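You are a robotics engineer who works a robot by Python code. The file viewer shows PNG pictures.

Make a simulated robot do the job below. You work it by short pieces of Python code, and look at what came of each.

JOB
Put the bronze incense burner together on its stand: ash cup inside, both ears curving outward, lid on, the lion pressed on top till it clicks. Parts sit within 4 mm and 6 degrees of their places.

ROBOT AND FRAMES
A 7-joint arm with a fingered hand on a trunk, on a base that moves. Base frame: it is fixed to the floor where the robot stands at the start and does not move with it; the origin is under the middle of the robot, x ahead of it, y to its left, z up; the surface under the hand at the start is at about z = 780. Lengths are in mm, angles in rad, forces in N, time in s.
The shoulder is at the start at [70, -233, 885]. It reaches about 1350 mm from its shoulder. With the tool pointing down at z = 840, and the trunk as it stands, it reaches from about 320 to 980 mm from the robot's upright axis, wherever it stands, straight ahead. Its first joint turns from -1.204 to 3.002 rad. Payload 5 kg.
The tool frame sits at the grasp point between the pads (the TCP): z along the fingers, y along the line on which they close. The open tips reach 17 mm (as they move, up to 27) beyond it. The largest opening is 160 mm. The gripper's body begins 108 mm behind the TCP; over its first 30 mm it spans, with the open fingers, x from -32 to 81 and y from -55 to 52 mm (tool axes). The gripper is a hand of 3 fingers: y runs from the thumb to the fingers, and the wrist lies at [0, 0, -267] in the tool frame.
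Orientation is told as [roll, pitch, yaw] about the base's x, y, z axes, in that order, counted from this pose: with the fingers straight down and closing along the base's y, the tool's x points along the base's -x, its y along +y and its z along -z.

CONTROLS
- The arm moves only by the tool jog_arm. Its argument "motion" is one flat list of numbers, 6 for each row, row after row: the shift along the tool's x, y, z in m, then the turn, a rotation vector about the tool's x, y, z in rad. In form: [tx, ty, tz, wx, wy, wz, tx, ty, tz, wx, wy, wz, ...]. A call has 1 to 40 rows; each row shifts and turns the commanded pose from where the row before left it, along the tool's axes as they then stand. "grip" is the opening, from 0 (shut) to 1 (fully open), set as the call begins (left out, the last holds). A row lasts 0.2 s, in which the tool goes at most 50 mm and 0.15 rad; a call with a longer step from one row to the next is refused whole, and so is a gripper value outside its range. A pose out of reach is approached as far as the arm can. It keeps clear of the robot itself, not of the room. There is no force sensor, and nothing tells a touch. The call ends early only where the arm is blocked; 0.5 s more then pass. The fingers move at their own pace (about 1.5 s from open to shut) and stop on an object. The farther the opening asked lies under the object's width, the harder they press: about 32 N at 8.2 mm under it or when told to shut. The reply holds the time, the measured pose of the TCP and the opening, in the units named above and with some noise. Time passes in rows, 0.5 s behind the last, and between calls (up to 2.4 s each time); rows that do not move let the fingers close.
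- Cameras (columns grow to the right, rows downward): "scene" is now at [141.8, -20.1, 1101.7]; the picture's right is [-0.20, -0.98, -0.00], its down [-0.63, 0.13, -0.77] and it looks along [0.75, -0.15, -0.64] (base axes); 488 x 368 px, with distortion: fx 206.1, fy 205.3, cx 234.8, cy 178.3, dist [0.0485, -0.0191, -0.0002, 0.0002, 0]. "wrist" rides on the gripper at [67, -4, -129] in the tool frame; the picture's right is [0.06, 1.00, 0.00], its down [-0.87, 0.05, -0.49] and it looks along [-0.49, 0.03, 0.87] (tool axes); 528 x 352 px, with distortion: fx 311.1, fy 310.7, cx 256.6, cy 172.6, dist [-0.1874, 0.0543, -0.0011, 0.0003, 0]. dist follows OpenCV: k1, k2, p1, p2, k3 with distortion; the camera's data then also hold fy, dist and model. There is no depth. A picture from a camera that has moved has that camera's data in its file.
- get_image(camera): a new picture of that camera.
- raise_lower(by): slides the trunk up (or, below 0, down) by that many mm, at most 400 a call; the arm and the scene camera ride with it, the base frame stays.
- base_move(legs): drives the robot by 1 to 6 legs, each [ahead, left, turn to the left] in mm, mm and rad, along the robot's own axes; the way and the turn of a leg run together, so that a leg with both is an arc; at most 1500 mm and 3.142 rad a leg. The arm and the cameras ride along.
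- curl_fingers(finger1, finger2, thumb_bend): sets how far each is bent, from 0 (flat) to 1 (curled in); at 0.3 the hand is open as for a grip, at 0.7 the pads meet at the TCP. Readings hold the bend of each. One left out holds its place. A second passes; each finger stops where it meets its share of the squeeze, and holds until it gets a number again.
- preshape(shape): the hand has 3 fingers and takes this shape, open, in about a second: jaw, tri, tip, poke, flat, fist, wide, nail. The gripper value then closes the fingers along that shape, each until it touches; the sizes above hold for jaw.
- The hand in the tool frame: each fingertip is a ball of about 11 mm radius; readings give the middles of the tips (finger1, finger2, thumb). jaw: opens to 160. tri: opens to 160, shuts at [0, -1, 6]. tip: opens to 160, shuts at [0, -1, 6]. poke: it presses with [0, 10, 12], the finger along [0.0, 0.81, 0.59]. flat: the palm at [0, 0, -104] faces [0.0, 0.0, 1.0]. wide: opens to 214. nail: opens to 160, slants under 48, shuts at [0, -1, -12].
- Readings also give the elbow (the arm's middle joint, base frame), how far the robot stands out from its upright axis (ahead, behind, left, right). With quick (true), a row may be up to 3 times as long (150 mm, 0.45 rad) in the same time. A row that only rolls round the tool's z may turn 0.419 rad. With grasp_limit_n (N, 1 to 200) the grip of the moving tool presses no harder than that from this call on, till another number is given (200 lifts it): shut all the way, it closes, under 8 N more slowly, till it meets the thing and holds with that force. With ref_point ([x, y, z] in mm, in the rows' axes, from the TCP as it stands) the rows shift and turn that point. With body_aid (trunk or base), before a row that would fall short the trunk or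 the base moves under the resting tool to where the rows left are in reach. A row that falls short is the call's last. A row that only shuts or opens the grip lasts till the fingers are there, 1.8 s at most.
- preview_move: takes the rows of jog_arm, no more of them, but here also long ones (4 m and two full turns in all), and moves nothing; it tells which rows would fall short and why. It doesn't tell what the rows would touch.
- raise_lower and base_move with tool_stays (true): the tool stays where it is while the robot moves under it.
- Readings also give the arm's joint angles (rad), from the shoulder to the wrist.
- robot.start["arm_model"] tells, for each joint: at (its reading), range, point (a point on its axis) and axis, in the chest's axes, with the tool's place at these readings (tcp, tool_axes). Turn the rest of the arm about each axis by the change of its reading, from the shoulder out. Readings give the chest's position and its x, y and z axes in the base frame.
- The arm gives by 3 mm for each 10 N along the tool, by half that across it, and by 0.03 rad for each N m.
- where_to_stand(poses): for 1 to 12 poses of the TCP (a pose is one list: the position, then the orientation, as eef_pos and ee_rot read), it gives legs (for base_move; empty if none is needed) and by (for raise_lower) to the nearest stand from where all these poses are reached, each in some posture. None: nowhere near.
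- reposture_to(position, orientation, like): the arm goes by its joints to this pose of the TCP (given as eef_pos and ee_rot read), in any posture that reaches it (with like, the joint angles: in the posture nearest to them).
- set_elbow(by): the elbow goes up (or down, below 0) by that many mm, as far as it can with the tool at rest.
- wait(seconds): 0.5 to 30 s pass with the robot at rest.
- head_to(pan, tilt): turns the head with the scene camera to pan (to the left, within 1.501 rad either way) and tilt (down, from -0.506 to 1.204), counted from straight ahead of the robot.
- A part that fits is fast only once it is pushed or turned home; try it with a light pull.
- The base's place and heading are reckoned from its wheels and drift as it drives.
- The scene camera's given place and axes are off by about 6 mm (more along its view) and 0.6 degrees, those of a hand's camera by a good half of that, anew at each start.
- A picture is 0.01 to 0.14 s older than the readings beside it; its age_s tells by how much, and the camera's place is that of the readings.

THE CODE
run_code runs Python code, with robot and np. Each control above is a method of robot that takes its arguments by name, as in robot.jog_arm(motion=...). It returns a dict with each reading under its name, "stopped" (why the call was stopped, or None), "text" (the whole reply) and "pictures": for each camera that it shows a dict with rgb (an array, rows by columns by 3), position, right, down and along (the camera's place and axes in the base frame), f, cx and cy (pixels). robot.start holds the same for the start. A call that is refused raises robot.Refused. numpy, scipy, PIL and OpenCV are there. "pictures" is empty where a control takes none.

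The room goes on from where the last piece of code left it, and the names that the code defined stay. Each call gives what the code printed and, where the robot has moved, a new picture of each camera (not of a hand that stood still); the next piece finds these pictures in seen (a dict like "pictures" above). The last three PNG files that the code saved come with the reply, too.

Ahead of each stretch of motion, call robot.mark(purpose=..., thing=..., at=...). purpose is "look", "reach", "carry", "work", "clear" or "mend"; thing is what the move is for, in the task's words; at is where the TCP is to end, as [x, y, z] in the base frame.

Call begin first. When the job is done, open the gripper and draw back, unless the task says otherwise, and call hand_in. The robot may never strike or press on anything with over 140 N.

Request:
begin()

```text
The code runs in /workdir/runs/start0.
clock: 0.0
eef_pos: [693.4, -27.5, 1071.2]
ee_rot: [0.001, 0.002, -0.001]
gripper_width: 159.9
shape: jaw
bend: [0.3, 0.3, 0.3]
fingertips: [[15.4, 89.5, 7.1], [-14.9, 89.9, 5.9], [0.2, -91.8, 4.7]]
joint angles: [2.672, 0.18, -2.185, 1.48, -1.461, 1.086, 1.0]
elbow: [342.9, -302.7, 1373.8]
trunk travel left (down, up): [-275.0, 665.0]
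robot x, y, heading: [-4.7, -1.0, 0.002]
stands out: [757.0, 280.0, 280.0, 400.0]
chest position: [3.0, -1.8, 884.5]
chest axes: [[1.0, 0.0, -0.0037], [0.0, 1.0, 0.0021], [0.0037, -0.0021, 1.0]]
head pan, tilt: [-0.199, 0.696]
at 0 s; pictures: scene, wrist
```

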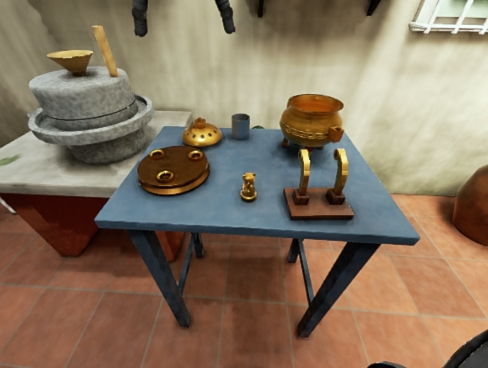

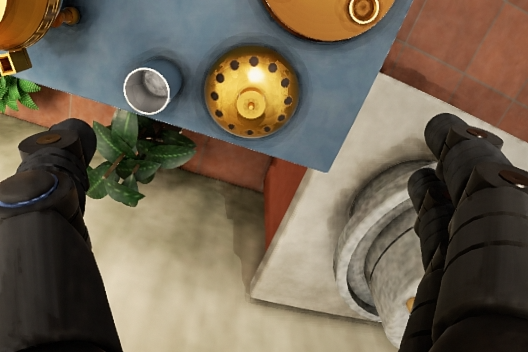

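```python
import cv2, json
from PIL import Image
print(robot.start.keys())
for k,v in robot.start.items():
    if k not in('pictures',): print(k, ':', v)
for c,p in robot.start['pictures'].items():
    print(c,{k:v for k,v in p.items() if k!='rgb'})
def up(img,box=None,s=3,name='a.png'):
    a=img if box is None else img[box[1]:box[3],box[0]:box[2]]
    a=cv2.resize(np.ascontiguousarray(a),None,fx=s,fy=s,interpolation=cv2.INTER_CUBIC)
    Image.fromarray(a).save(name)
up(robot.start['pictures']['scene']['rgb'],(90,80,430,260),4,'a.png')
up(robot.start['pictures']['wrist']['rgb'],None,3,'b.png')
```

```text
dict_keys(['stopped', 'text', 'clock', 'eef_pos', 'ee_rot', 'gripper_width', 'shape', 'bend', 'fingertips', 'joint angles', 'elbow', 'trunk travel left (down, up)', 'robot x, y, heading', 'stands out', 'chest position', 'chest axes', 'head pan, tilt', 'pictures', 'arm_model'])
stopped : None
text : clock: 0.0
eef_pos: [693.4, -27.5, 1071.2]
ee_rot: [0.001, 0.002, -0.001]
gripper_width: 159.9
shape: jaw
bend: [0.3, 0.3, 0.3]
fingertips: [[15.4, 89.5, 7.1], [-14.9, 89.9, 5.9], [0.2, -91.8, 4.7]]
joint angles: [2.672, 0.18, -2.185, 1.48, -1.461, 1.086, 1.0]
elbow: [342.9, -302.7, 1373.8]
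trunk travel left (down, up): [-275.0, 665.0]
robot x, y, heading: [-4.7, -1.0, 0.002]
stands out: [757.0, 280.0, 280.0, 400.0]
chest position: [3.0, -1.8, 884.5]
chest axes: [[1.0, 0.0, -0.0037], [0.0, 1.0, 0.0021], [0.0037, -0.0021, 1.0]]
head pan, tilt: [-0.199, 0.696]
clock : 0.0
eef_pos : [693.4, -27.5, 1071.2]
ee_rot : [0.001, 0.002, -0.001]
gripper_width : 159.9
shape : jaw
bend : [0.3, 0.3, 0.3]
fingertips : [[15.4, 89.5, 7.1], [-14.9, 89.9, 5.9], [0.2, -91.8, 4.7]]
joint angles : [2.672, 0.18, -2.185, 1.48, -1.461, 1.086, 1.0]
elbow : [342.9, -302.7, 1373.8]
trunk travel left (down, up) : [-275.0, 665.0]
robot x, y, heading : [-4.7, -1.0, 0.002]
stands out : [757.0, 280.0, 280.0, 400.0]
chest position : [3.0, -1.8, 884.5]
chest axes : [[1.0, 0.0, -0.0037], [0.0, 1.0, 0.0021], [0.0037, -0.0021, 1.0]]
head pan, tilt : [-0.199, 0.696]
arm_model : {'at': [2.67262, 0.17925, -2.18568, 1.47986, -1.46102, 1.08559, 1.00077], 'range': [[-1.15192, 2.96706], [-0.40143, 2.56563], [-2.56563, 2.56563], [0.03491, 2.51327], [-1.46608, 1.46608], [-2.00713, 2.00713], [-3.00197, 3.00197]], 'point': [[66.8, -143.4, 1.1], [66.8, -231.3, 1.3], [141.1, -261.1, 149.5], [336.6, -300.1, 490.4], [613.5, 23.1, 502.8], [684.0, -22.0, 459.4], [684.3, -22.2, 404.4]], 'axis': [[0.0, -1.0, 0.0021], [0.8937, -0.001, -0.4486], [0.4415, -0.1764, 0.8798], [-0.6839, 0.5686, 0.4572], [0.3868, -0.2487, 0.888], [0.5399, 0.8417, 0.0005], [0.0064, -0.0035, -1.0]], 'slides': [False, False, False, False, False, False, False], 'tcp': [685.7, -22.9, 192.7], 'tool_axes': [[-1.0, 0.0003, -0.0064], [0.0003, 1.0, -0.0035], [0.0064, -0.0035, -1.0]]}
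scene {'position': array([ 141.8,  -20.1, 1101.7]), 'right': array([-0.1982, -0.9802, -0.0013]), 'down': array([-0.6311,  0.1287, -0.765 ]), 'along': array([ 0.75  , -0.1508, -0.6441]), 'f': 206.1, 'cx': 234.8, 'cy': 178.3, 'fy': 205.3, 'dist': array([ 0.0485, -0.0191, -0.0002,  0.0002,  0.    ]), 'model': 'radial', 'age_s': 0.021}
wrist {'position': array([ 628.3,  -32. , 1199.7]), 'right': array([-0.0617,  0.9981,  0.0024]), 'down': array([0.8691, 0.0525, 0.4918]), 'along': array([ 0.4908,  0.0325, -0.8707]), 'f': 311.1, 'cx': 256.6, 'cy': 172.6, 'fy': 310.7, 'dist': array([-0.1874,  0.0543, -0.0011,  0.0003,  0.    ]), 'model': 'radial', 'age_s': 0.02}
at 0 s; pictures: a.png, b.png
```

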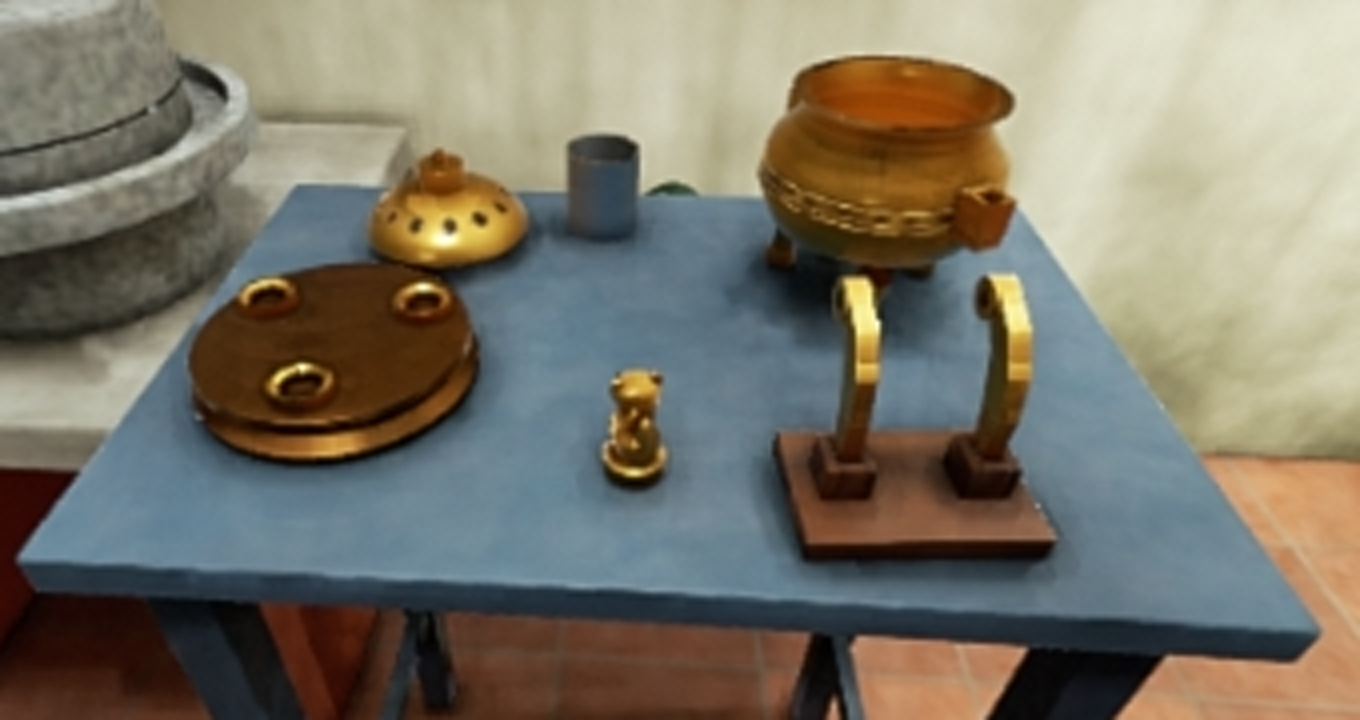

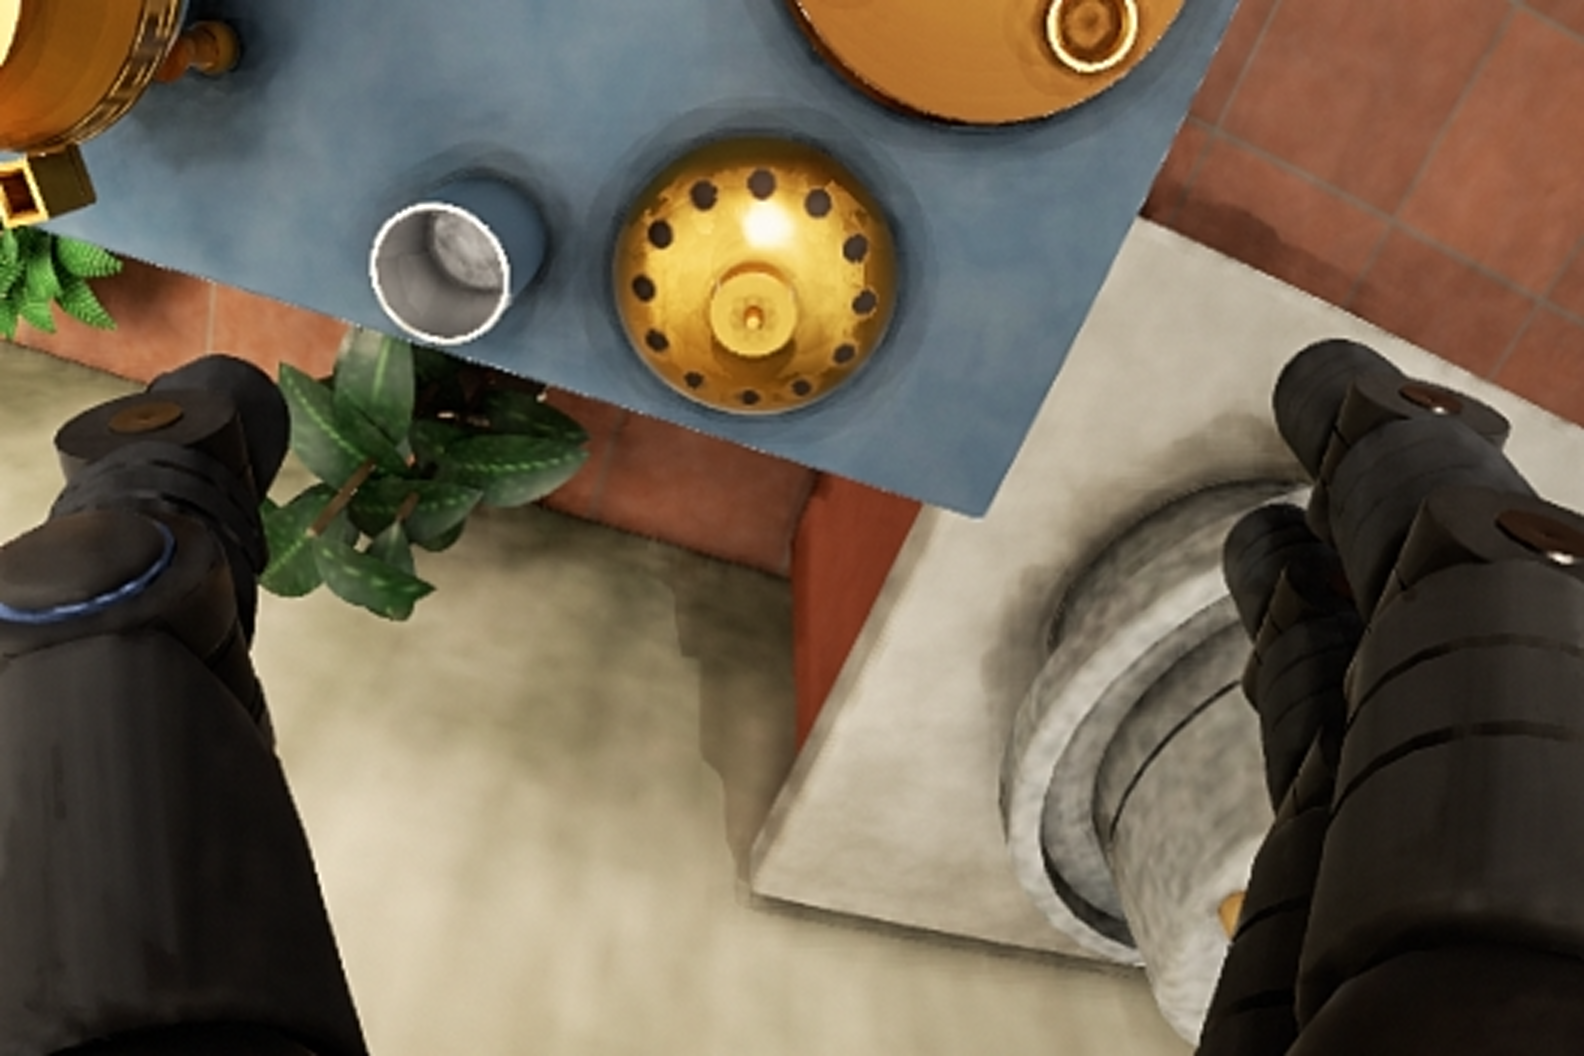

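```python
from scipy.spatial.transform import Rotation as Rot
from scipy.optimize import least_squares
np.set_printoptions(precision=3,suppress=True,linewidth=150)
def Kd(p):
    return np.array([[p['f'],0,p['cx']],[0,p.get('fy',p['f']),p['cy']],[0,0,1.]]),np.array(p['dist'],float)
def Rc(p):
    M=np.array([p['right'],p['down'],p['along']],float).T
    U,_,Vt=np.linalg.svd(M); return U@Vt
def ray(p,uv):
    K,d=Kd(p); uv=np.array(uv,float).reshape(-1,1,2)
    n=cv2.undistortPointsIter(uv,K,d,None,None,(cv2.TERM_CRITERIA_COUNT|cv2.TERM_CRITERIA_EPS,50,1e-9)).reshape(-1,2)
    r=np.c_[n,np.ones(len(n))]@Rc(p).T
    return r/np.linalg.norm(r,axis=1)[:,None]
def onz(p,uv,z):
    r=ray(p,uv); o=np.array(p['position'],float)
    P=o+r*((z-o[2])/r[:,2])[:,None]
    return P[0] if len(P)==1 else P
def proj(p,P):
    K,d=Kd(p); P=np.array(P,float).reshape(-1,3)
    c=(P-p['position'])@Rc(p)
    uv=cv2.projectPoints(c.reshape(-1,1,3),np.zeros(3),np.zeros(3),K,d)[0].reshape(-1,2)
    return uv
def tri(obs):
    A=np.zeros((3,3));b=np.zeros(3);L=[]
    for p,uv in obs:
        r=ray(p,uv)[0];M=np.eye(3)-np.outer(r,r);A+=M;b+=M@p['position'];L.append((M,np.array(p['position'])))
    X=np.linalg.solve(A,b)
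    return X,[round(float(np.linalg.norm(M@(X-o))),1) for M,o in L]
def avg(cam,n=6):
    ps=[robot.get_image(camera=cam)['pictures'][cam] for i in range(n)]
    p=dict(ps[0]); p['rgb']=np.mean([q['rgb'].astype(float) for q in ps],0).round().astype(np.uint8)
    for k in('position','right','down','along'): p[k]=np.mean([q[k] for q in ps],0)
    return p
def zoom(p,box,s=6,name='a.png',pts=None,grid=10,gam=1.0):
    img=p['rgb'] if isinstance(p,dict) else p
    x0,y0,x1,y1=box
    a=img[y0:y1,x0:x1].astype(np.float32)
    if gam!=1: a=255*(a/255)**gam
    a=cv2.resize(a,None,fx=s,fy=s,interpolation=cv2.INTER_CUBIC).clip(0,255).astype(np.uint8)
    a=np.ascontiguousarray(a)
    f=lambda u,v:((u-x0+.5)*s-.5,(v-y0+.5)*s-.5)
    if grid:
        for u in range((x0//grid+1)*grid,x1,grid):
            X=int(round(f(u,0)[0]));cv2.line(a,(X,0),(X,8),(255,255,255),1);cv2.putText(a,str(u),(X-12,20),0,.4,(0,255,0),1)
            for v in range((y0//grid+1)*grid,y1,grid):
                Y=int(round(f(0,v)[1]));cv2.circle(a,(X,Y),1,(0,255,0),-1)
        for v in range((y0//grid+1)*grid,y1,grid):
            Y=int(round(f(0,v)[1]));cv2.line(a,(0,Y),(8,Y),(255,255,255),1);cv2.putText(a,str(v),(10,Y+4),0,.4,(0,255,0),1)
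    if pts is not None:
        for u,v in np.array(pts).reshape(-1,2):
            X,Y=f(u,v)
            if abs(X)<1e4 and abs(Y)<1e4: cv2.circle(a,(int(round(X*4)),int(round(Y*4))),6,(255,0,255),-1,cv2.LINE_AA,2)
    Image.fromarray(a).save(name)
S0=avg('scene',8);W0=avg('wrist',8)
print(S0['position'],W0['position'])
zoom(S0,(130,105,270,215),9,'a.png',gam=.8)
zoom(S0,(260,85,370,230),8,'b.png',gam=.8)
zoom(W0,(0,0,400,180),4,'c.png',grid=20)
```

```text
[ 141.8  -20.1 1101.7] [ 628.3  -32.  1199.7]
at 0 s; pictures: a.png, b.png, c.png
```

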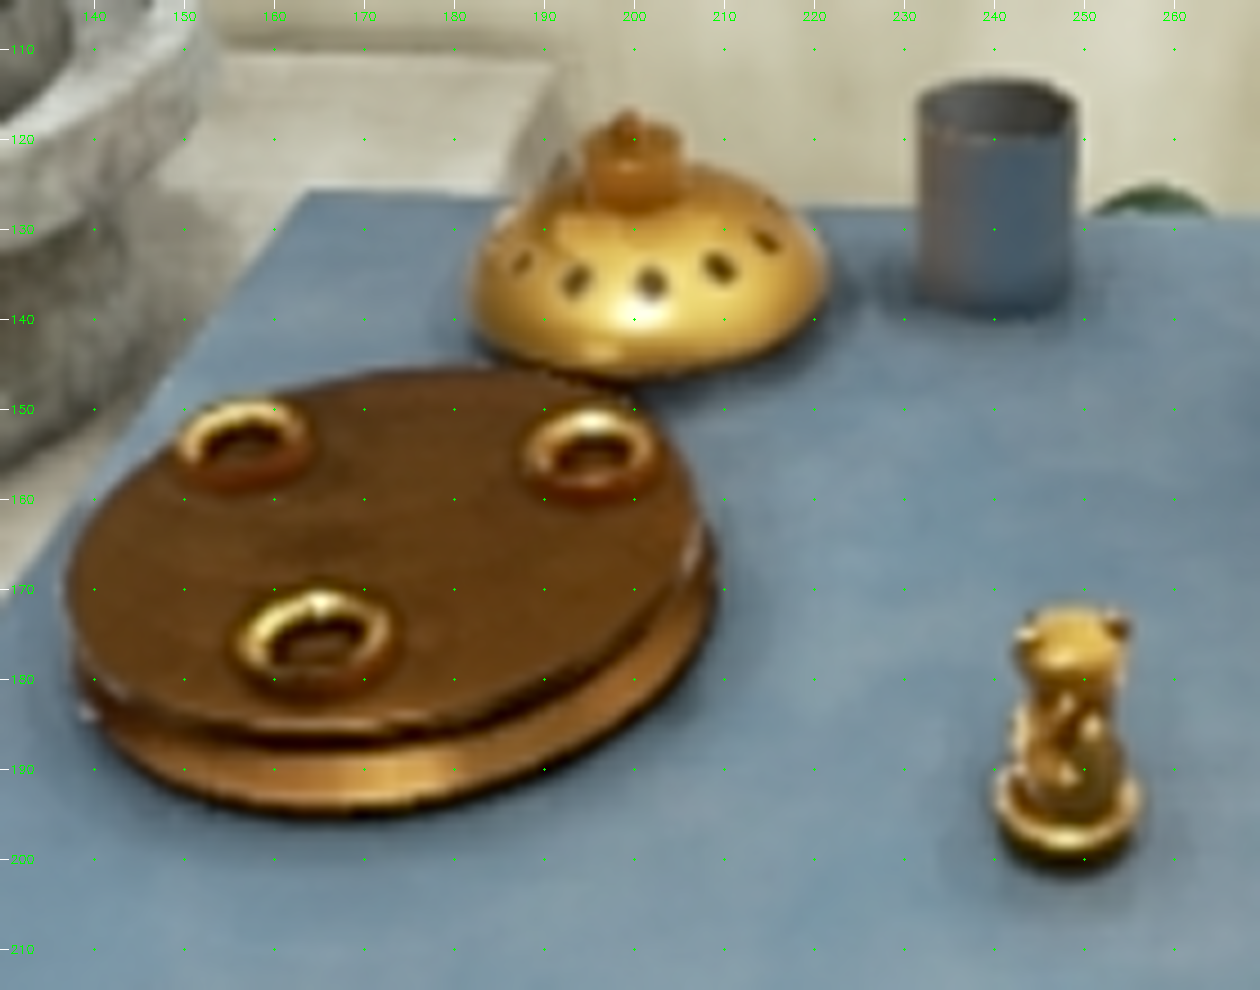

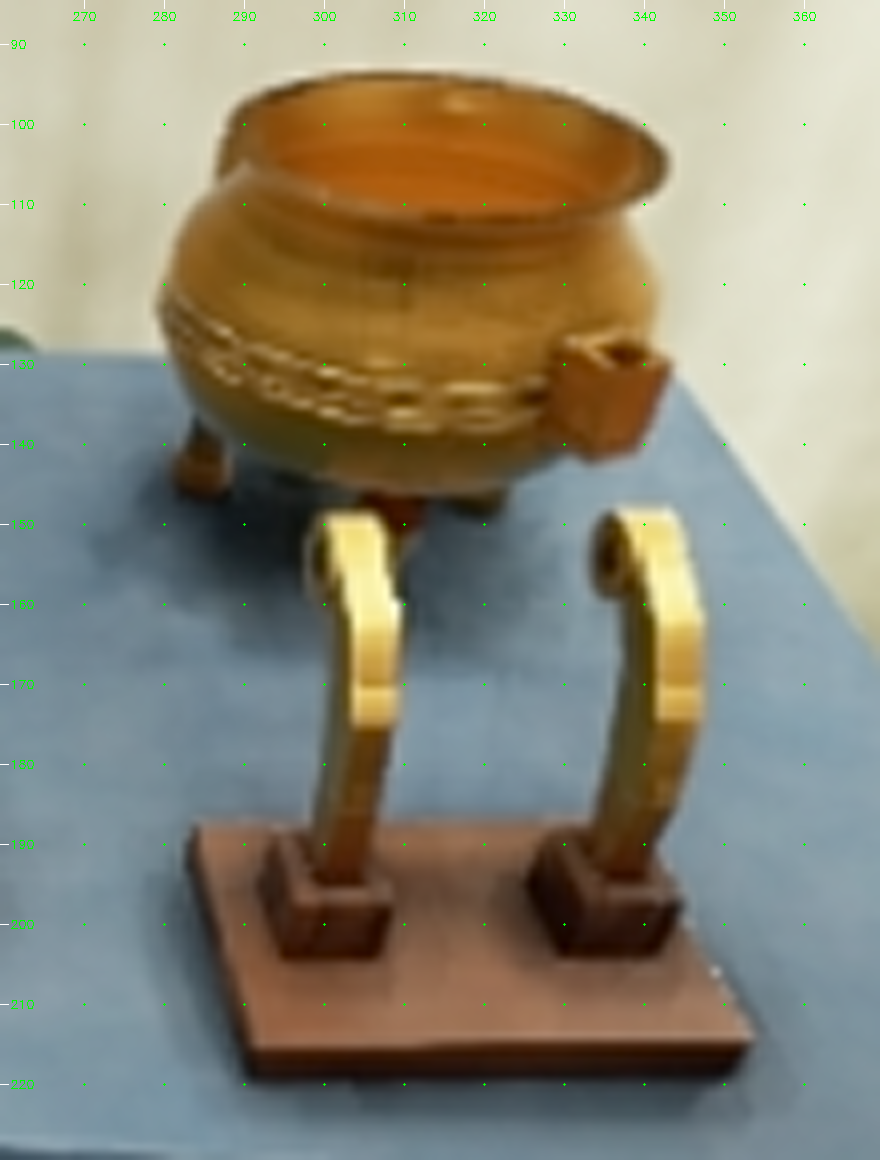

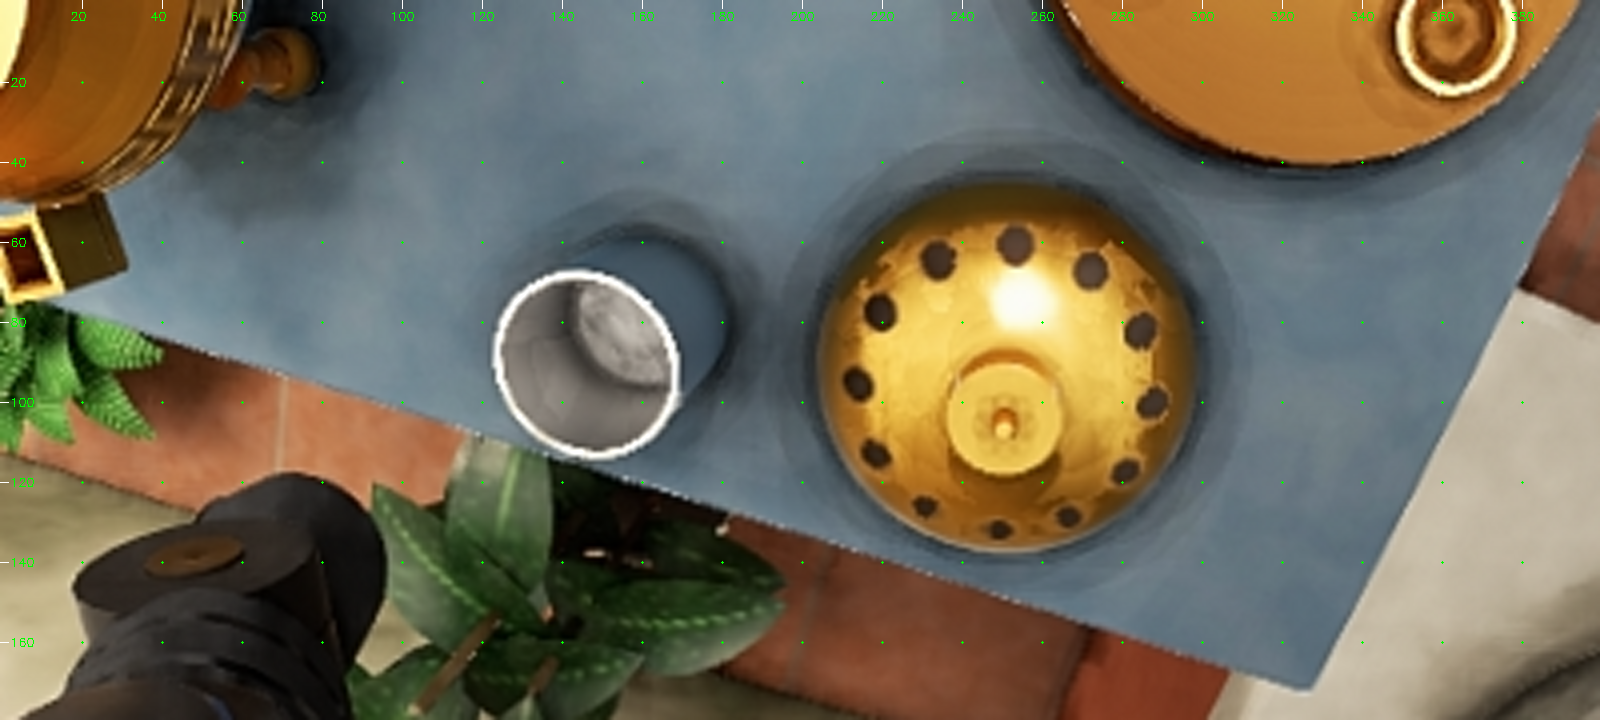

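```python
print('corner',tri([(S0,(163.5,125.5)),(W0,(327,172))]))
print('peg',tri([(S0,(199.3,117.5)),(W0,(250.6,106.5))]))
print('knobtop',tri([(S0,(199.7,120.5)),(W0,(250.5,104))]))
print('cuptop',tri([(S0,(240.3,116.5)),(W0,(146.3,90.5))]))
print('ring',tri([(S0,(156.7,153)),(W0,(363.5,9))]))
print('foot',tri([(S0,(284.7,143.5)),(W0,(70,15.5))]))
for n,uv in dict(r1=(156.7,153),r2=(195.3,154.3),r3=(164.8,175)).items(): print(n,onz(S0,uv,810))
for n,uv in dict(lion=(248.2,195.5),rk1=(290.5,219.5),rk2=(352.5,219),rk3=(283,193),foot=(284.7,145),foot2=(319.5,146.5),foot3=(305,158),c1=(95,220),c2=(420,238),c3=(344,130)).items(): print(n,onz(S0,uv,780))
for z in (900,910,920,930,940):
    P=onz(S0,[(288.5,99),(295,95.2),(308,93.7),(320,94.5),(333,98),(343,105),(338,110),(320,112.7),(305,110.5),(293,105.5)],z)
    r=least_squares(lambda c:np.hypot(P[:,0]-c[0],P[:,1]-c[1])-c[2],[*P[:,:2].mean(0),60]);print(z,r.x,r.fun.std())
P=onz(W0,[(123.5,88),(146,114),(169,95),(144,67.5)],840);print(P)
P=onz(W0,[(204,90),(250,137),(298,90),(251,45)],790);print(P)
```

```text
corner (array([860.949,  93.811, 772.689]), [1.8, 1.8])
peg (array([739.734, -32.12 , 843.67 ]), [0.8, 0.8])
knobtop (array([739.515, -32.309, 834.351]), [0.7, 0.7])
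cuptop (array([ 726.06 , -155.429,  842.313]), [0.6, 0.6])
ring (array([619.824,  90.41 , 811.158]), [3.4, 3.4])
foot (array([ 642.224, -273.913,  783.231]), [0.9, 0.9])
r1 [620.084  87.213 810.   ]
r2 [594.895  -8.726 810.   ]
r3 [523.874  62.303 810.   ]
lion [ 452.611 -112.634  780.   ]
rk1 [ 372.1   -176.923  780.   ]
rk2 [ 350.439 -294.334  780.   ]
rk3 [ 444.942 -190.459  780.   ]
foot [ 638.473 -272.046  780.   ]
foot2 [ 609.303 -367.834  780.   ]
foot3 [ 562.682 -299.968  780.   ]
c1 [447.445 193.207 780.   ]
c2 [ 290.35  -382.673  780.   ]
c3 [ 687.52  -496.909  780.   ]
900 [ 642.491 -337.1     67.79 ] 1.3383193665234232
910 [ 617.667 -321.384   64.429] 1.2719673899977222
920 [ 592.844 -305.668   61.069] 1.2056154134720176
930 [ 568.02  -289.951   57.708] 1.1392634369463184
940 [ 543.197 -274.235   54.347] 1.0729114604206151
[[ 724.266 -185.284  840.   ]
 [ 756.421 -159.856  840.   ]
 [ 731.365 -129.26   840.   ]
 [ 699.245 -157.5    840.   ]]
[[736.883 -94.693 790.   ]
 [801.633 -29.7   790.   ]
 [729.465  30.579 790.   ]
 [675.28  -35.182 790.   ]]
at 0 s; pictures: none, as the robot has not moved
```

```python
for z in (860,870,880,890): print(z,onz(S0,(335.5,128.7),z),onz(W0,(6,63),z))
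R0=np.diag([-1.,1,-1])
def RR(rpy): return Rot.from_euler('xyz',rpy).as_matrix()@R0
def rpy(R): return Rot.from_matrix(R@R0).as_euler('xyz')
ST={'last':robot.start}
CMD={'p':np.array(robot.start['eef_pos'],float),'R':RR(robot.start['ee_rot'])}
def plan(wps,v=45.,w=0.13,p0=None,Rs=None,ease=True):
    """wps: list of (pos, rpy or R); returns rows and the poses; smooth speed along the polyline"""
    p=CMD['p'].copy() if p0 is None else np.array(p0,float); R=CMD['R'].copy() if Rs is None else Rs
    P=[p];Rl=[R]
    for q,o in wps:
        P.append(np.array(q,float)); Rl.append(Rl[-1] if o is None else (np.array(o) if np.array(o).shape==(3,3) else RR(o)))
    rv=[Rot.from_matrix(Rl[i].T@Rl[i+1]).as_rotvec() for i in range(len(wps))]
    c=np.array([max(np.linalg.norm(P[i+1]-P[i])/v,np.linalg.norm(rv[i])/w,1e-6) for i in range(len(wps))])
    C=np.r_[0,np.cumsum(c)];T=C[-1]
    n=int(np.ceil(T-1e-6))
    if ease and T>1.5:
        n=int(np.ceil(T+1.0)); st=np.ones(n); st[0]=.55; st[-1]=.45
        if n>4: st[-2]=.85; 
        while (st/st.sum()*T).max()>1.0:
            n+=1; st=np.r_[st[:1],1,st[1:]]
    else: st=np.ones(max(n,1))
    s=np.cumsum(st)/st.sum()*T
    rows=[];poses=[]
    for x in s:
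        i=min(np.searchsorted(C,x,side='right')-1,len(wps)-1);t=min((x-C[i])/c[i],1)
        q=P[i]+(P[i+1]-P[i])*t;Q=Rl[i]@Rot.from_rotvec(rv[i]*t).as_matrix()
        rows.append(np.r_[R.T@(q-p)/1000,Rot.from_matrix(R.T@Q).as_rotvec()]);p,R=q,Q;poses.append((q,Q))
    return np.array(rows),poses
def show(r):
    print('t',r['clock'],'stop',r['stopped'],'pos',r['eef_pos'],'rot',r['ee_rot'],'w',r['gripper_width'],'bend',r.get('bend'),'\n tips',r.get('fingertips'),'\n q',r['joint angles'],'elbow',r['elbow'],'trunk',r['trunk travel left (down, up)'],'base',r['robot x, y, heading'])
def go(wps,v=45.,w=0.13,hold=0,ease=True,**kw):
    rows,poses=plan(wps,v,w,ease=ease)
    if hold: rows=np.r_[rows,np.zeros((hold,6))]
    assert len(rows)<=40,len(rows)
    r=robot.jog_arm(motion=[float(x) for x in rows.ravel()],**kw)
    CMD['p'],CMD['R']=poses[-1];ST['last']=r
    show(r); print(' err',np.array(r['eef_pos'])-CMD['p'],Rot.from_matrix(RR(r['ee_rot'])@CMD['R'].T).as_rotvec())
    if r['stopped']:
        print(r['text']);CMD['p']=np.array(r['eef_pos'],float);CMD['R']=RR(r['ee_rot'])
    return r
def prev(wps,**k):
    rows,_=plan(wps,v=140,w=.4,ease=False,**k)
    print(robot.preview_move(motion=[float(x) for x in rows.ravel()])['text'])
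prev([((540,10,985),(0,0,0.15)),((560,-300,1040),(0,0,0.45)),((600,-312,905),(0,0,0.45)),((600,-312,980),None),((580,47,980),None)])
r=robot.get_image(camera='wrist');print(r.keys());print(r['text'])
```

```text
860 [ 562.635 -362.215  860.   ] [ 689.982 -322.995  860.   ]
870 [ 545.224 -348.06   870.   ] [ 688.166 -314.429  870.   ]
880 [ 527.813 -333.906  880.   ] [ 686.351 -305.863  880.   ]
890 [ 510.401 -319.751  890.   ] [ 684.535 -297.297  890.   ]
every row is in reach
fingertips at the last pose, as now bent (base frame): [[526.0, 122.0, 974.0], [553.0, 135.0, 974.0], [619.0, -35.0, 976.0]]
dict_keys(['stopped', 'text', 'taken', 'pictures'])
taken
at 0 s; pictures: scene, wrist
```

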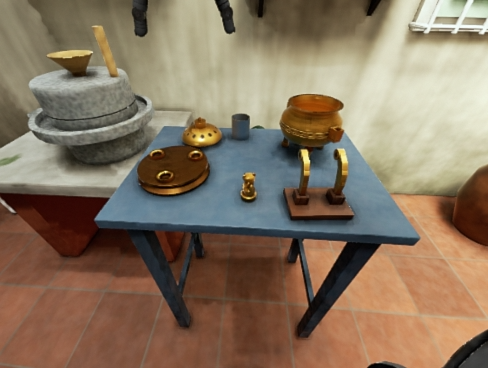

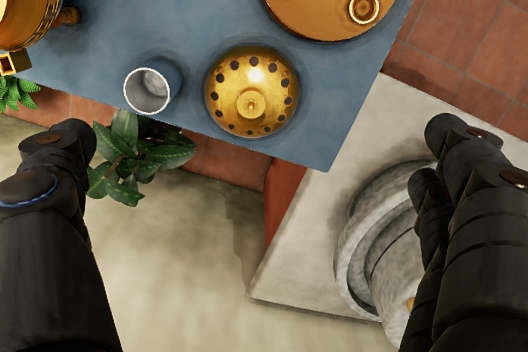

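```python
robot.mark(purpose='reach',thing='incense burner body (passing the stand to measure its rings)',at=[535,-15,1000])
r=go([((535,-15,1000),(0,0,0.1))])
def snap(cam='wrist',n=5):
    p=avg(cam,n); p['eef']=np.array(ST['last']['eef_pos']); p['rot']=np.array(ST['last']['ee_rot']); p['cmd']=(CMD['p'].copy(),CMD['R'].copy()); return p
W1=snap();S1=snap('scene')
print(W1['position'],S1['position'],S1['along'])
zoom(W1,(200,0,420,180),6,'a.png')
zoom(W1,(100,100,330,280),6,'b.png')
```

```text
t 2.4 stop None pos [534.1, -12.9, 1001.5] rot [-0.003, 0.001, 0.097] w 160.0 bend [0.3, 0.3, 0.3] 
 tips [[14.8, 89.3, 5.6], [-14.4, 89.6, 5.8], [0.2, -91.8, 4.7]] 
 q [2.721, 0.37, -1.965, 1.962, -1.222, 1.002, 1.456] elbow [298.2, -404.2, 1370.2] trunk [-275.0, 665.0] base [-4.7, -1.0, 0.002]
 err [-0.9  2.1  1.5] [-0.003  0.001 -0.003]
[ 470.4  -22.8 1129.8] [ 141.1  -20.6 1101.7] [ 0.75  -0.151 -0.644]
at 2 s; pictures: scene, wrist, a.png, b.png
```

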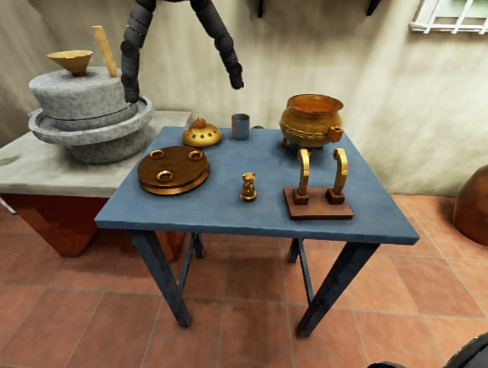

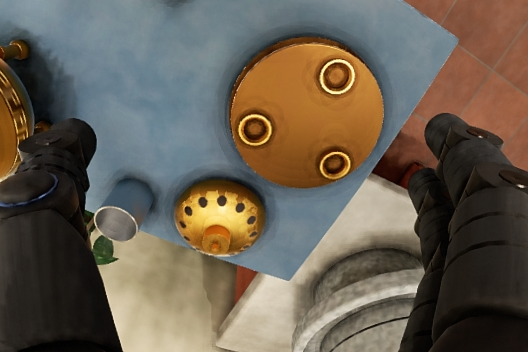

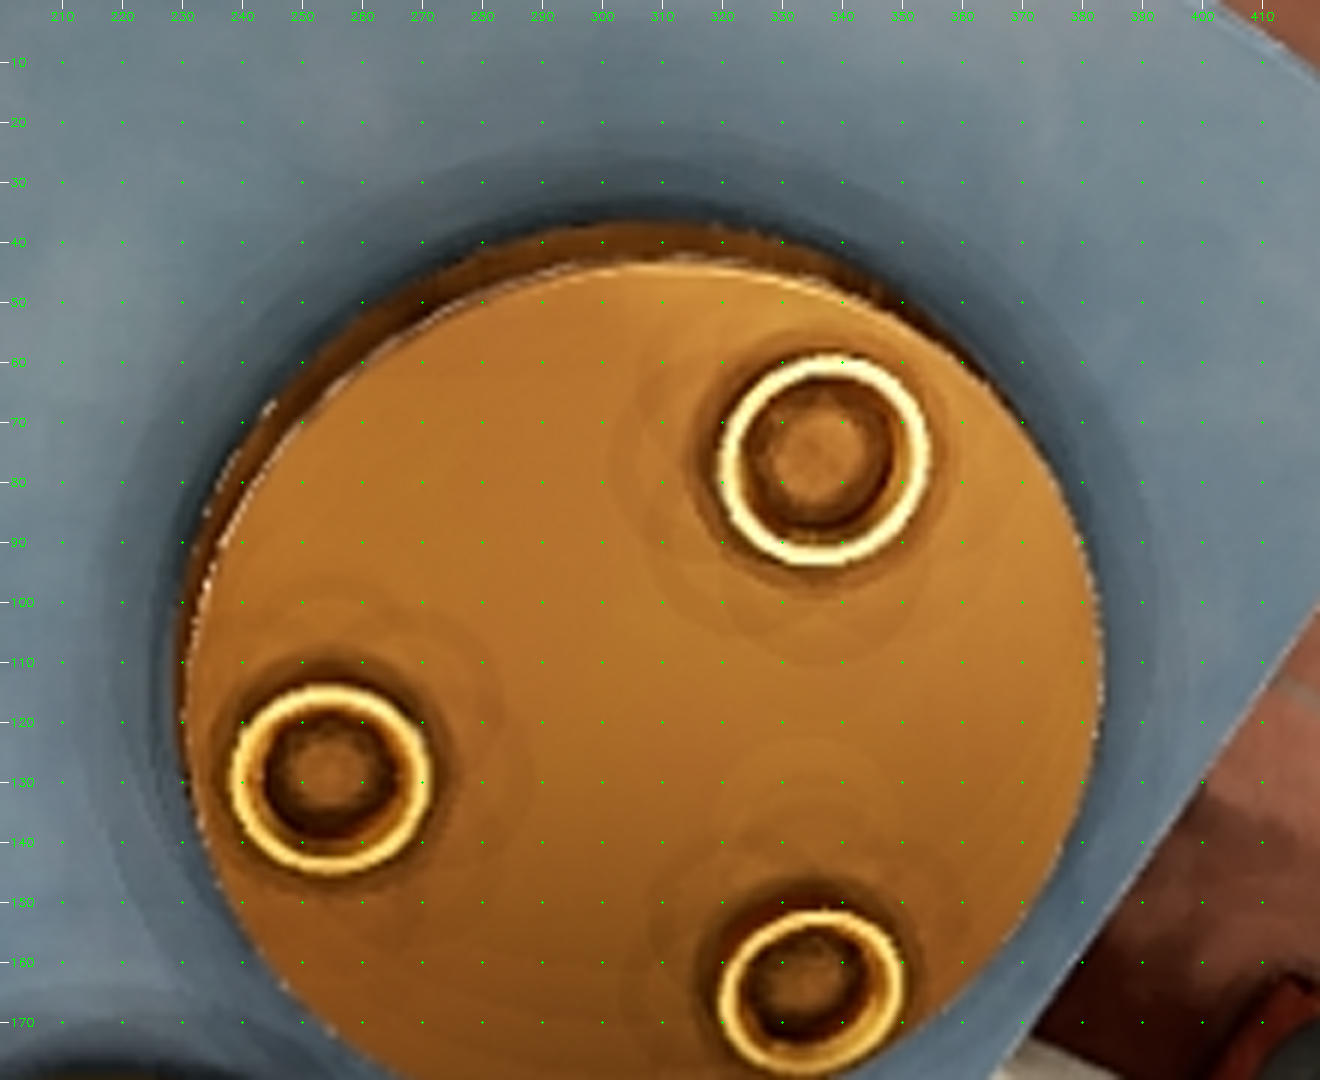

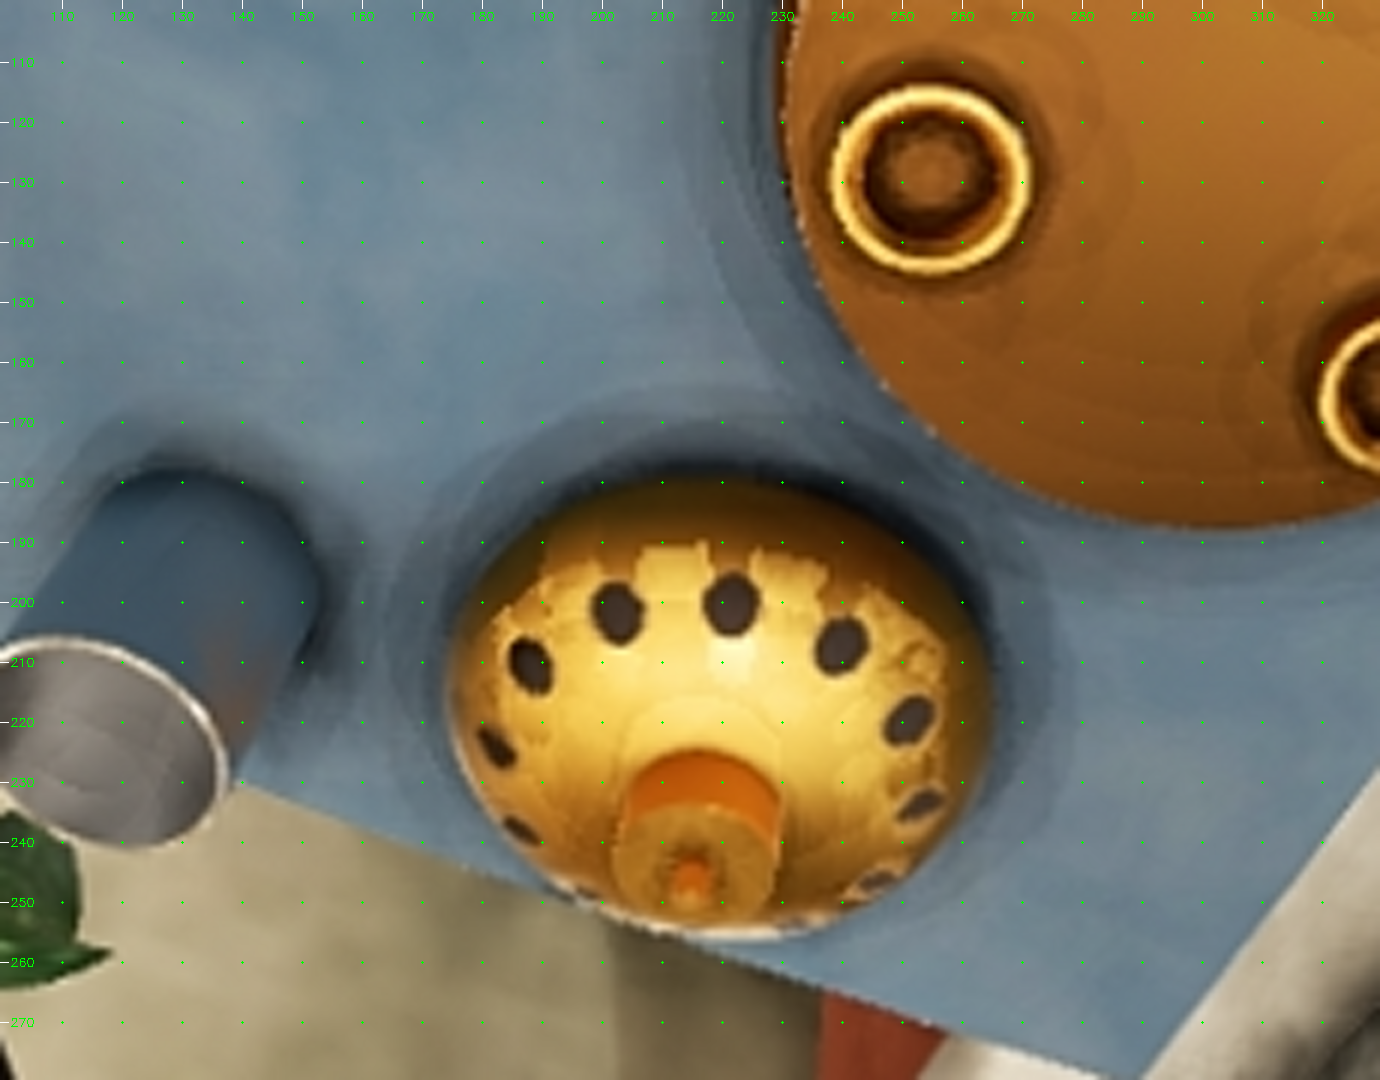

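```python
from scipy.ndimage import map_coordinates, gaussian_filter
def samp(g,uv): return map_coordinates(g,[uv[:,1],uv[:,0]],order=1,mode='nearest')
def circ(c,r,n=72,a0=0,a1=2*np.pi):
    a=np.linspace(a0,a1,n,endpoint=False); return np.c_[c[0]+r*np.cos(a),c[1]+r*np.sin(a),np.full(n,c[2])]
def ridge(p,c,r,dr=3,mode='max',n=72,chan=None,a0=0,a1=2*np.pi):
    """pixels of a ridge/edge near the circle c,r"""
    g=p['rgb'].astype(float); g=g.mean(2) if chan is None else g@np.array(chan,float)
    g=gaussian_filter(g,0.5); out=[]
    H,Wd=g.shape
    for a in np.linspace(a0,a1,n,endpoint=False):
        rs=np.linspace(r-dr,r+dr,61)
        uv=proj(p,np.c_[c[0]+rs*np.cos(a),c[1]+rs*np.sin(a),np.full(61,c[2])])
        if uv.min()<1 or uv[:,0].max()>Wd-2 or uv[:,1].max()>H-2: continue
        s=samp(g,uv)
        if mode=='min': s=-s
        if mode=='up': s=np.gradient(gaussian_filter(s,2))
        if mode=='down': s=-np.gradient(gaussian_filter(s,2))
        if mode=='edge': s=abs(np.gradient(gaussian_filter(s,2)))
        w=np.clip(s-(s.max()-0.25*(s.max()-s.min())),0,None)
        i=s.argmax()
        if i in(0,60): continue
        w[abs(np.arange(61)-i)>15]=0
        out.append((w[:,None]*uv).sum(0)/w.sum())
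    return np.array(out)
def fitc(obs,c,r,fixz=False,fixr=False):
    def f(x):
        z=c[2] if fixz else x[2]; R_=r if fixr else x[3]
        return np.concatenate([np.hypot(*(np.atleast_2d(onz(p,uv,z))[:,:2]-x[:2]).T)-R_ for p,uv in obs])
    s=least_squares(f,[*c,r],loss='soft_l1',f_scale=.4); return s.x,np.median(abs(s.fun))
print('corner',tri([(W1,(289,280)),(W0,(327,172))]))
print('peg',tri([(W1,(214.5,249)),(W0,(250.6,106.5))]))
print('ring',tri([(W1,(335,165)),(W0,(363.5,9))]))
RG={}
for n,uv in dict(r1=(335,165),r2=(255,129.5),r3=(337,76.5)).items():
    c=onz(W1,uv,811); e=ridge(W1,c,16,4); RG[n]=e; print(n,fitc([(W1,e)],c,16,fixz=True))
c=onz(W1,(335,165),811)
print(fitc([(W1,RG['r1']),(W0,ridge(W0,onz(W0,(363.5,9),811),16,4))],c,16))
e0=ridge(W0,(727,-157,841),27,4);e1=ridge(W1,onz(W1,(116,224),841),27,5,a0=np.pi/2,a1=1.5*np.pi)
print('cup',fitc([(W0,e0),(W1,e1)],(727,-157,841),27))
zoom(W1,(80,160,170,250),8,'a.png',pts=e1)
```

```text
corner (array([856.323,  93.143, 781.596]), [0.2, 0.2])
peg (array([736.65 , -31.391, 853.586]), [0.0, 0.0])
ring (array([619.835,  92.171, 817.421]), [0.2, 0.2])
r1 (array([623.117,  94.482, 811.008,  16.578]), np.float64(0.10215400909112482))
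r2 (array([595.051,  -5.296, 810.023,  16.626]), np.float64(0.04819344521439639))
r3 (array([522.671,  69.059, 811.   ,  16.721]), np.float64(0.048309171706339527))
(array([618.332,  90.841, 820.985,  16.055]), np.float64(0.0886930020661687))
cup (array([ 725.127, -154.398,  849.22 ,   26.781]), np.float64(0.1366113442382897))
at 2 s; pictures: a.png
```

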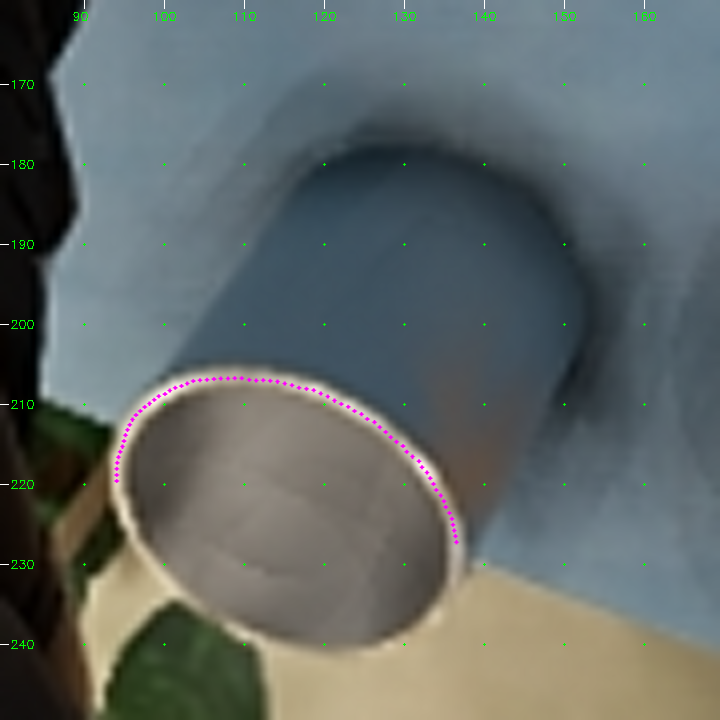

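```python
robot.mark(purpose='reach',thing='incense burner body',at=[560,-325,1005])
r=go([((560,-325,1005),(0,0,0.2))])
W2=snap();S2=snap('scene')
zoom(W2,(130,20,390,280),5,'a.png')
```

```text
t 4.6 stop None pos [557.1, -323.6, 1006.6] rot [0.001, -0.001, 0.202] w 160.0 bend [0.3, 0.3, 0.3] 
 tips [[14.8, 89.3, 5.6], [-14.4, 89.6, 5.8], [0.2, -91.8, 4.7]] 
 q [2.953, 0.668, -2.423, 1.972, -1.463, 0.941, 0.689] elbow [183.3, -562.3, 1326.2] trunk [-275.0, 665.0] base [-4.7, -1.0, 0.002]
 err [-2.9  1.4  1.6] [ 0.001 -0.001  0.002]
at 5 s; pictures: scene, wrist, a.png
```

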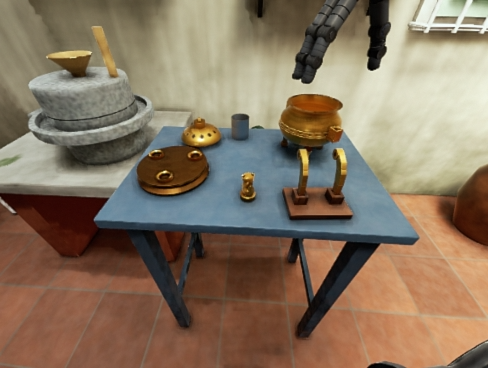

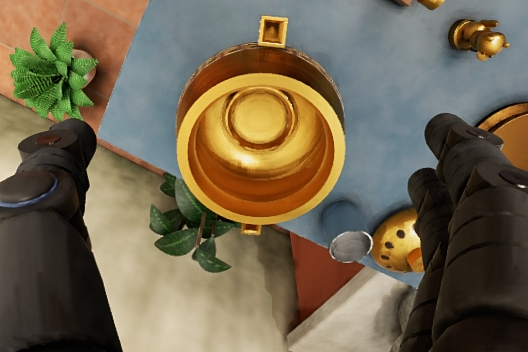

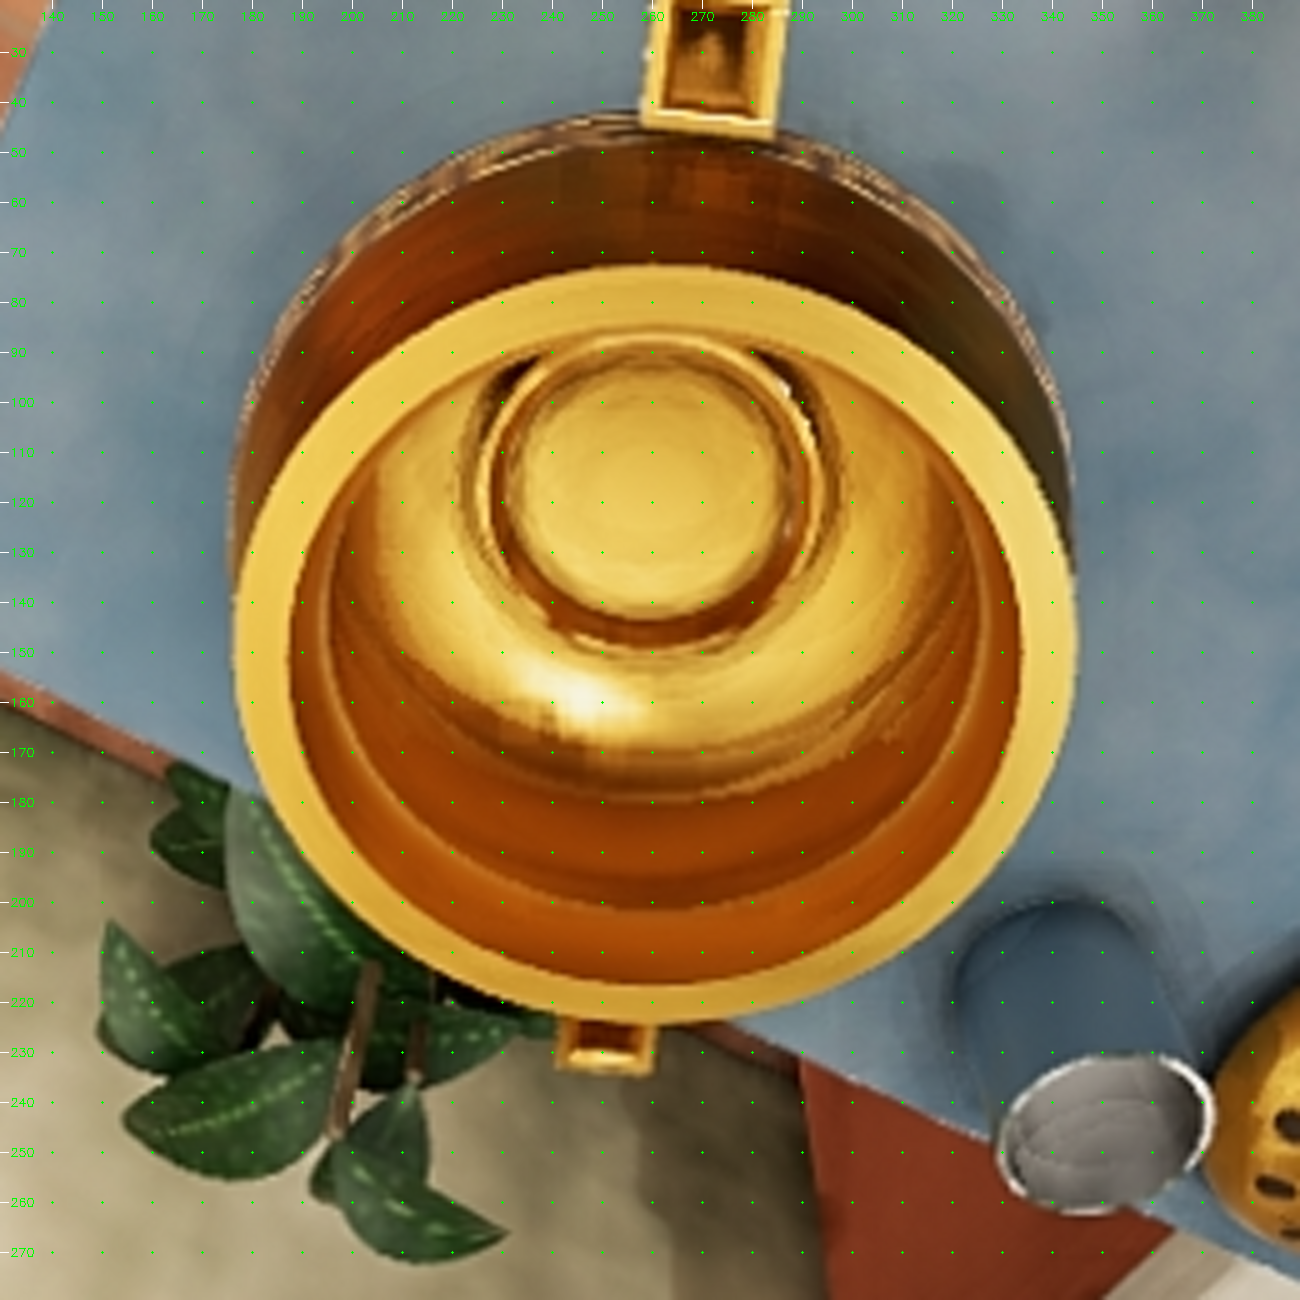

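```python
W0['eef']=np.array(robot.start['eef_pos']);W0['rot']=np.array(robot.start['ee_rot'])
for W in (W0,W1,W2):
    R=RR(W['rot']);print(R.T@(W['position']-W['eef']),Rot.from_matrix(R.T@Rc(W)).as_rotvec())
for z in (920,925,930,935):
    P=onz(W2,[(176,146),(345,146),(261,72.3),(261,224.2)],z);r_=least_squares(lambda c:np.hypot(P[:,0]-c[0],P[:,1]-c[1])-c[2],[*P[:,:2].mean(0),60]).x
    P=onz(W2,[(187.5,150),(334,150),(261,216.3)],z);r2_=least_squares(lambda c:np.hypot(P[:,0]-c[0],P[:,1]-c[1])-c[2],[*P[:,:2].mean(0),60]).x
    print(z,r_,r2_)
print('cup',tri([(W0,proj(W0,(725.127,-154.398,849.22))[0]),(W1,proj(W1,(725.127,-154.398,849.22))[0]),(W2,(350.7,246.5))]))
zoom(W2,(240,5,310,60),14,'a.png',grid=5)
zoom(W2,(380,0,528,90),8,'b.png')
zoom(S2,(265,80,360,165),12,'c.png',grid=5,gam=.7)
```

```text
[  65.352   -4.437 -128.374] [-0.415 -0.387  1.472]
[  64.488   -4.069 -128.224] [-0.414 -0.385  1.472]
[  65.025   -5.003 -129.77 ] [-0.413 -0.388  1.474]
920 [ 599.302 -309.981   66.133] [ 599.17  -309.822   57.284]
925 [ 596.875 -310.714   64.605] [ 596.746 -310.559   55.96 ]
930 [ 594.447 -311.447   63.076] [ 594.321 -311.296   54.636]
935 [ 592.02  -312.181   61.547] [ 591.897 -312.033   53.312]
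cup (array([ 725.69 , -154.831,  848.352]), [0.3, 0.2, 0.2])
at 5 s; pictures: a.png, b.png, c.png
```

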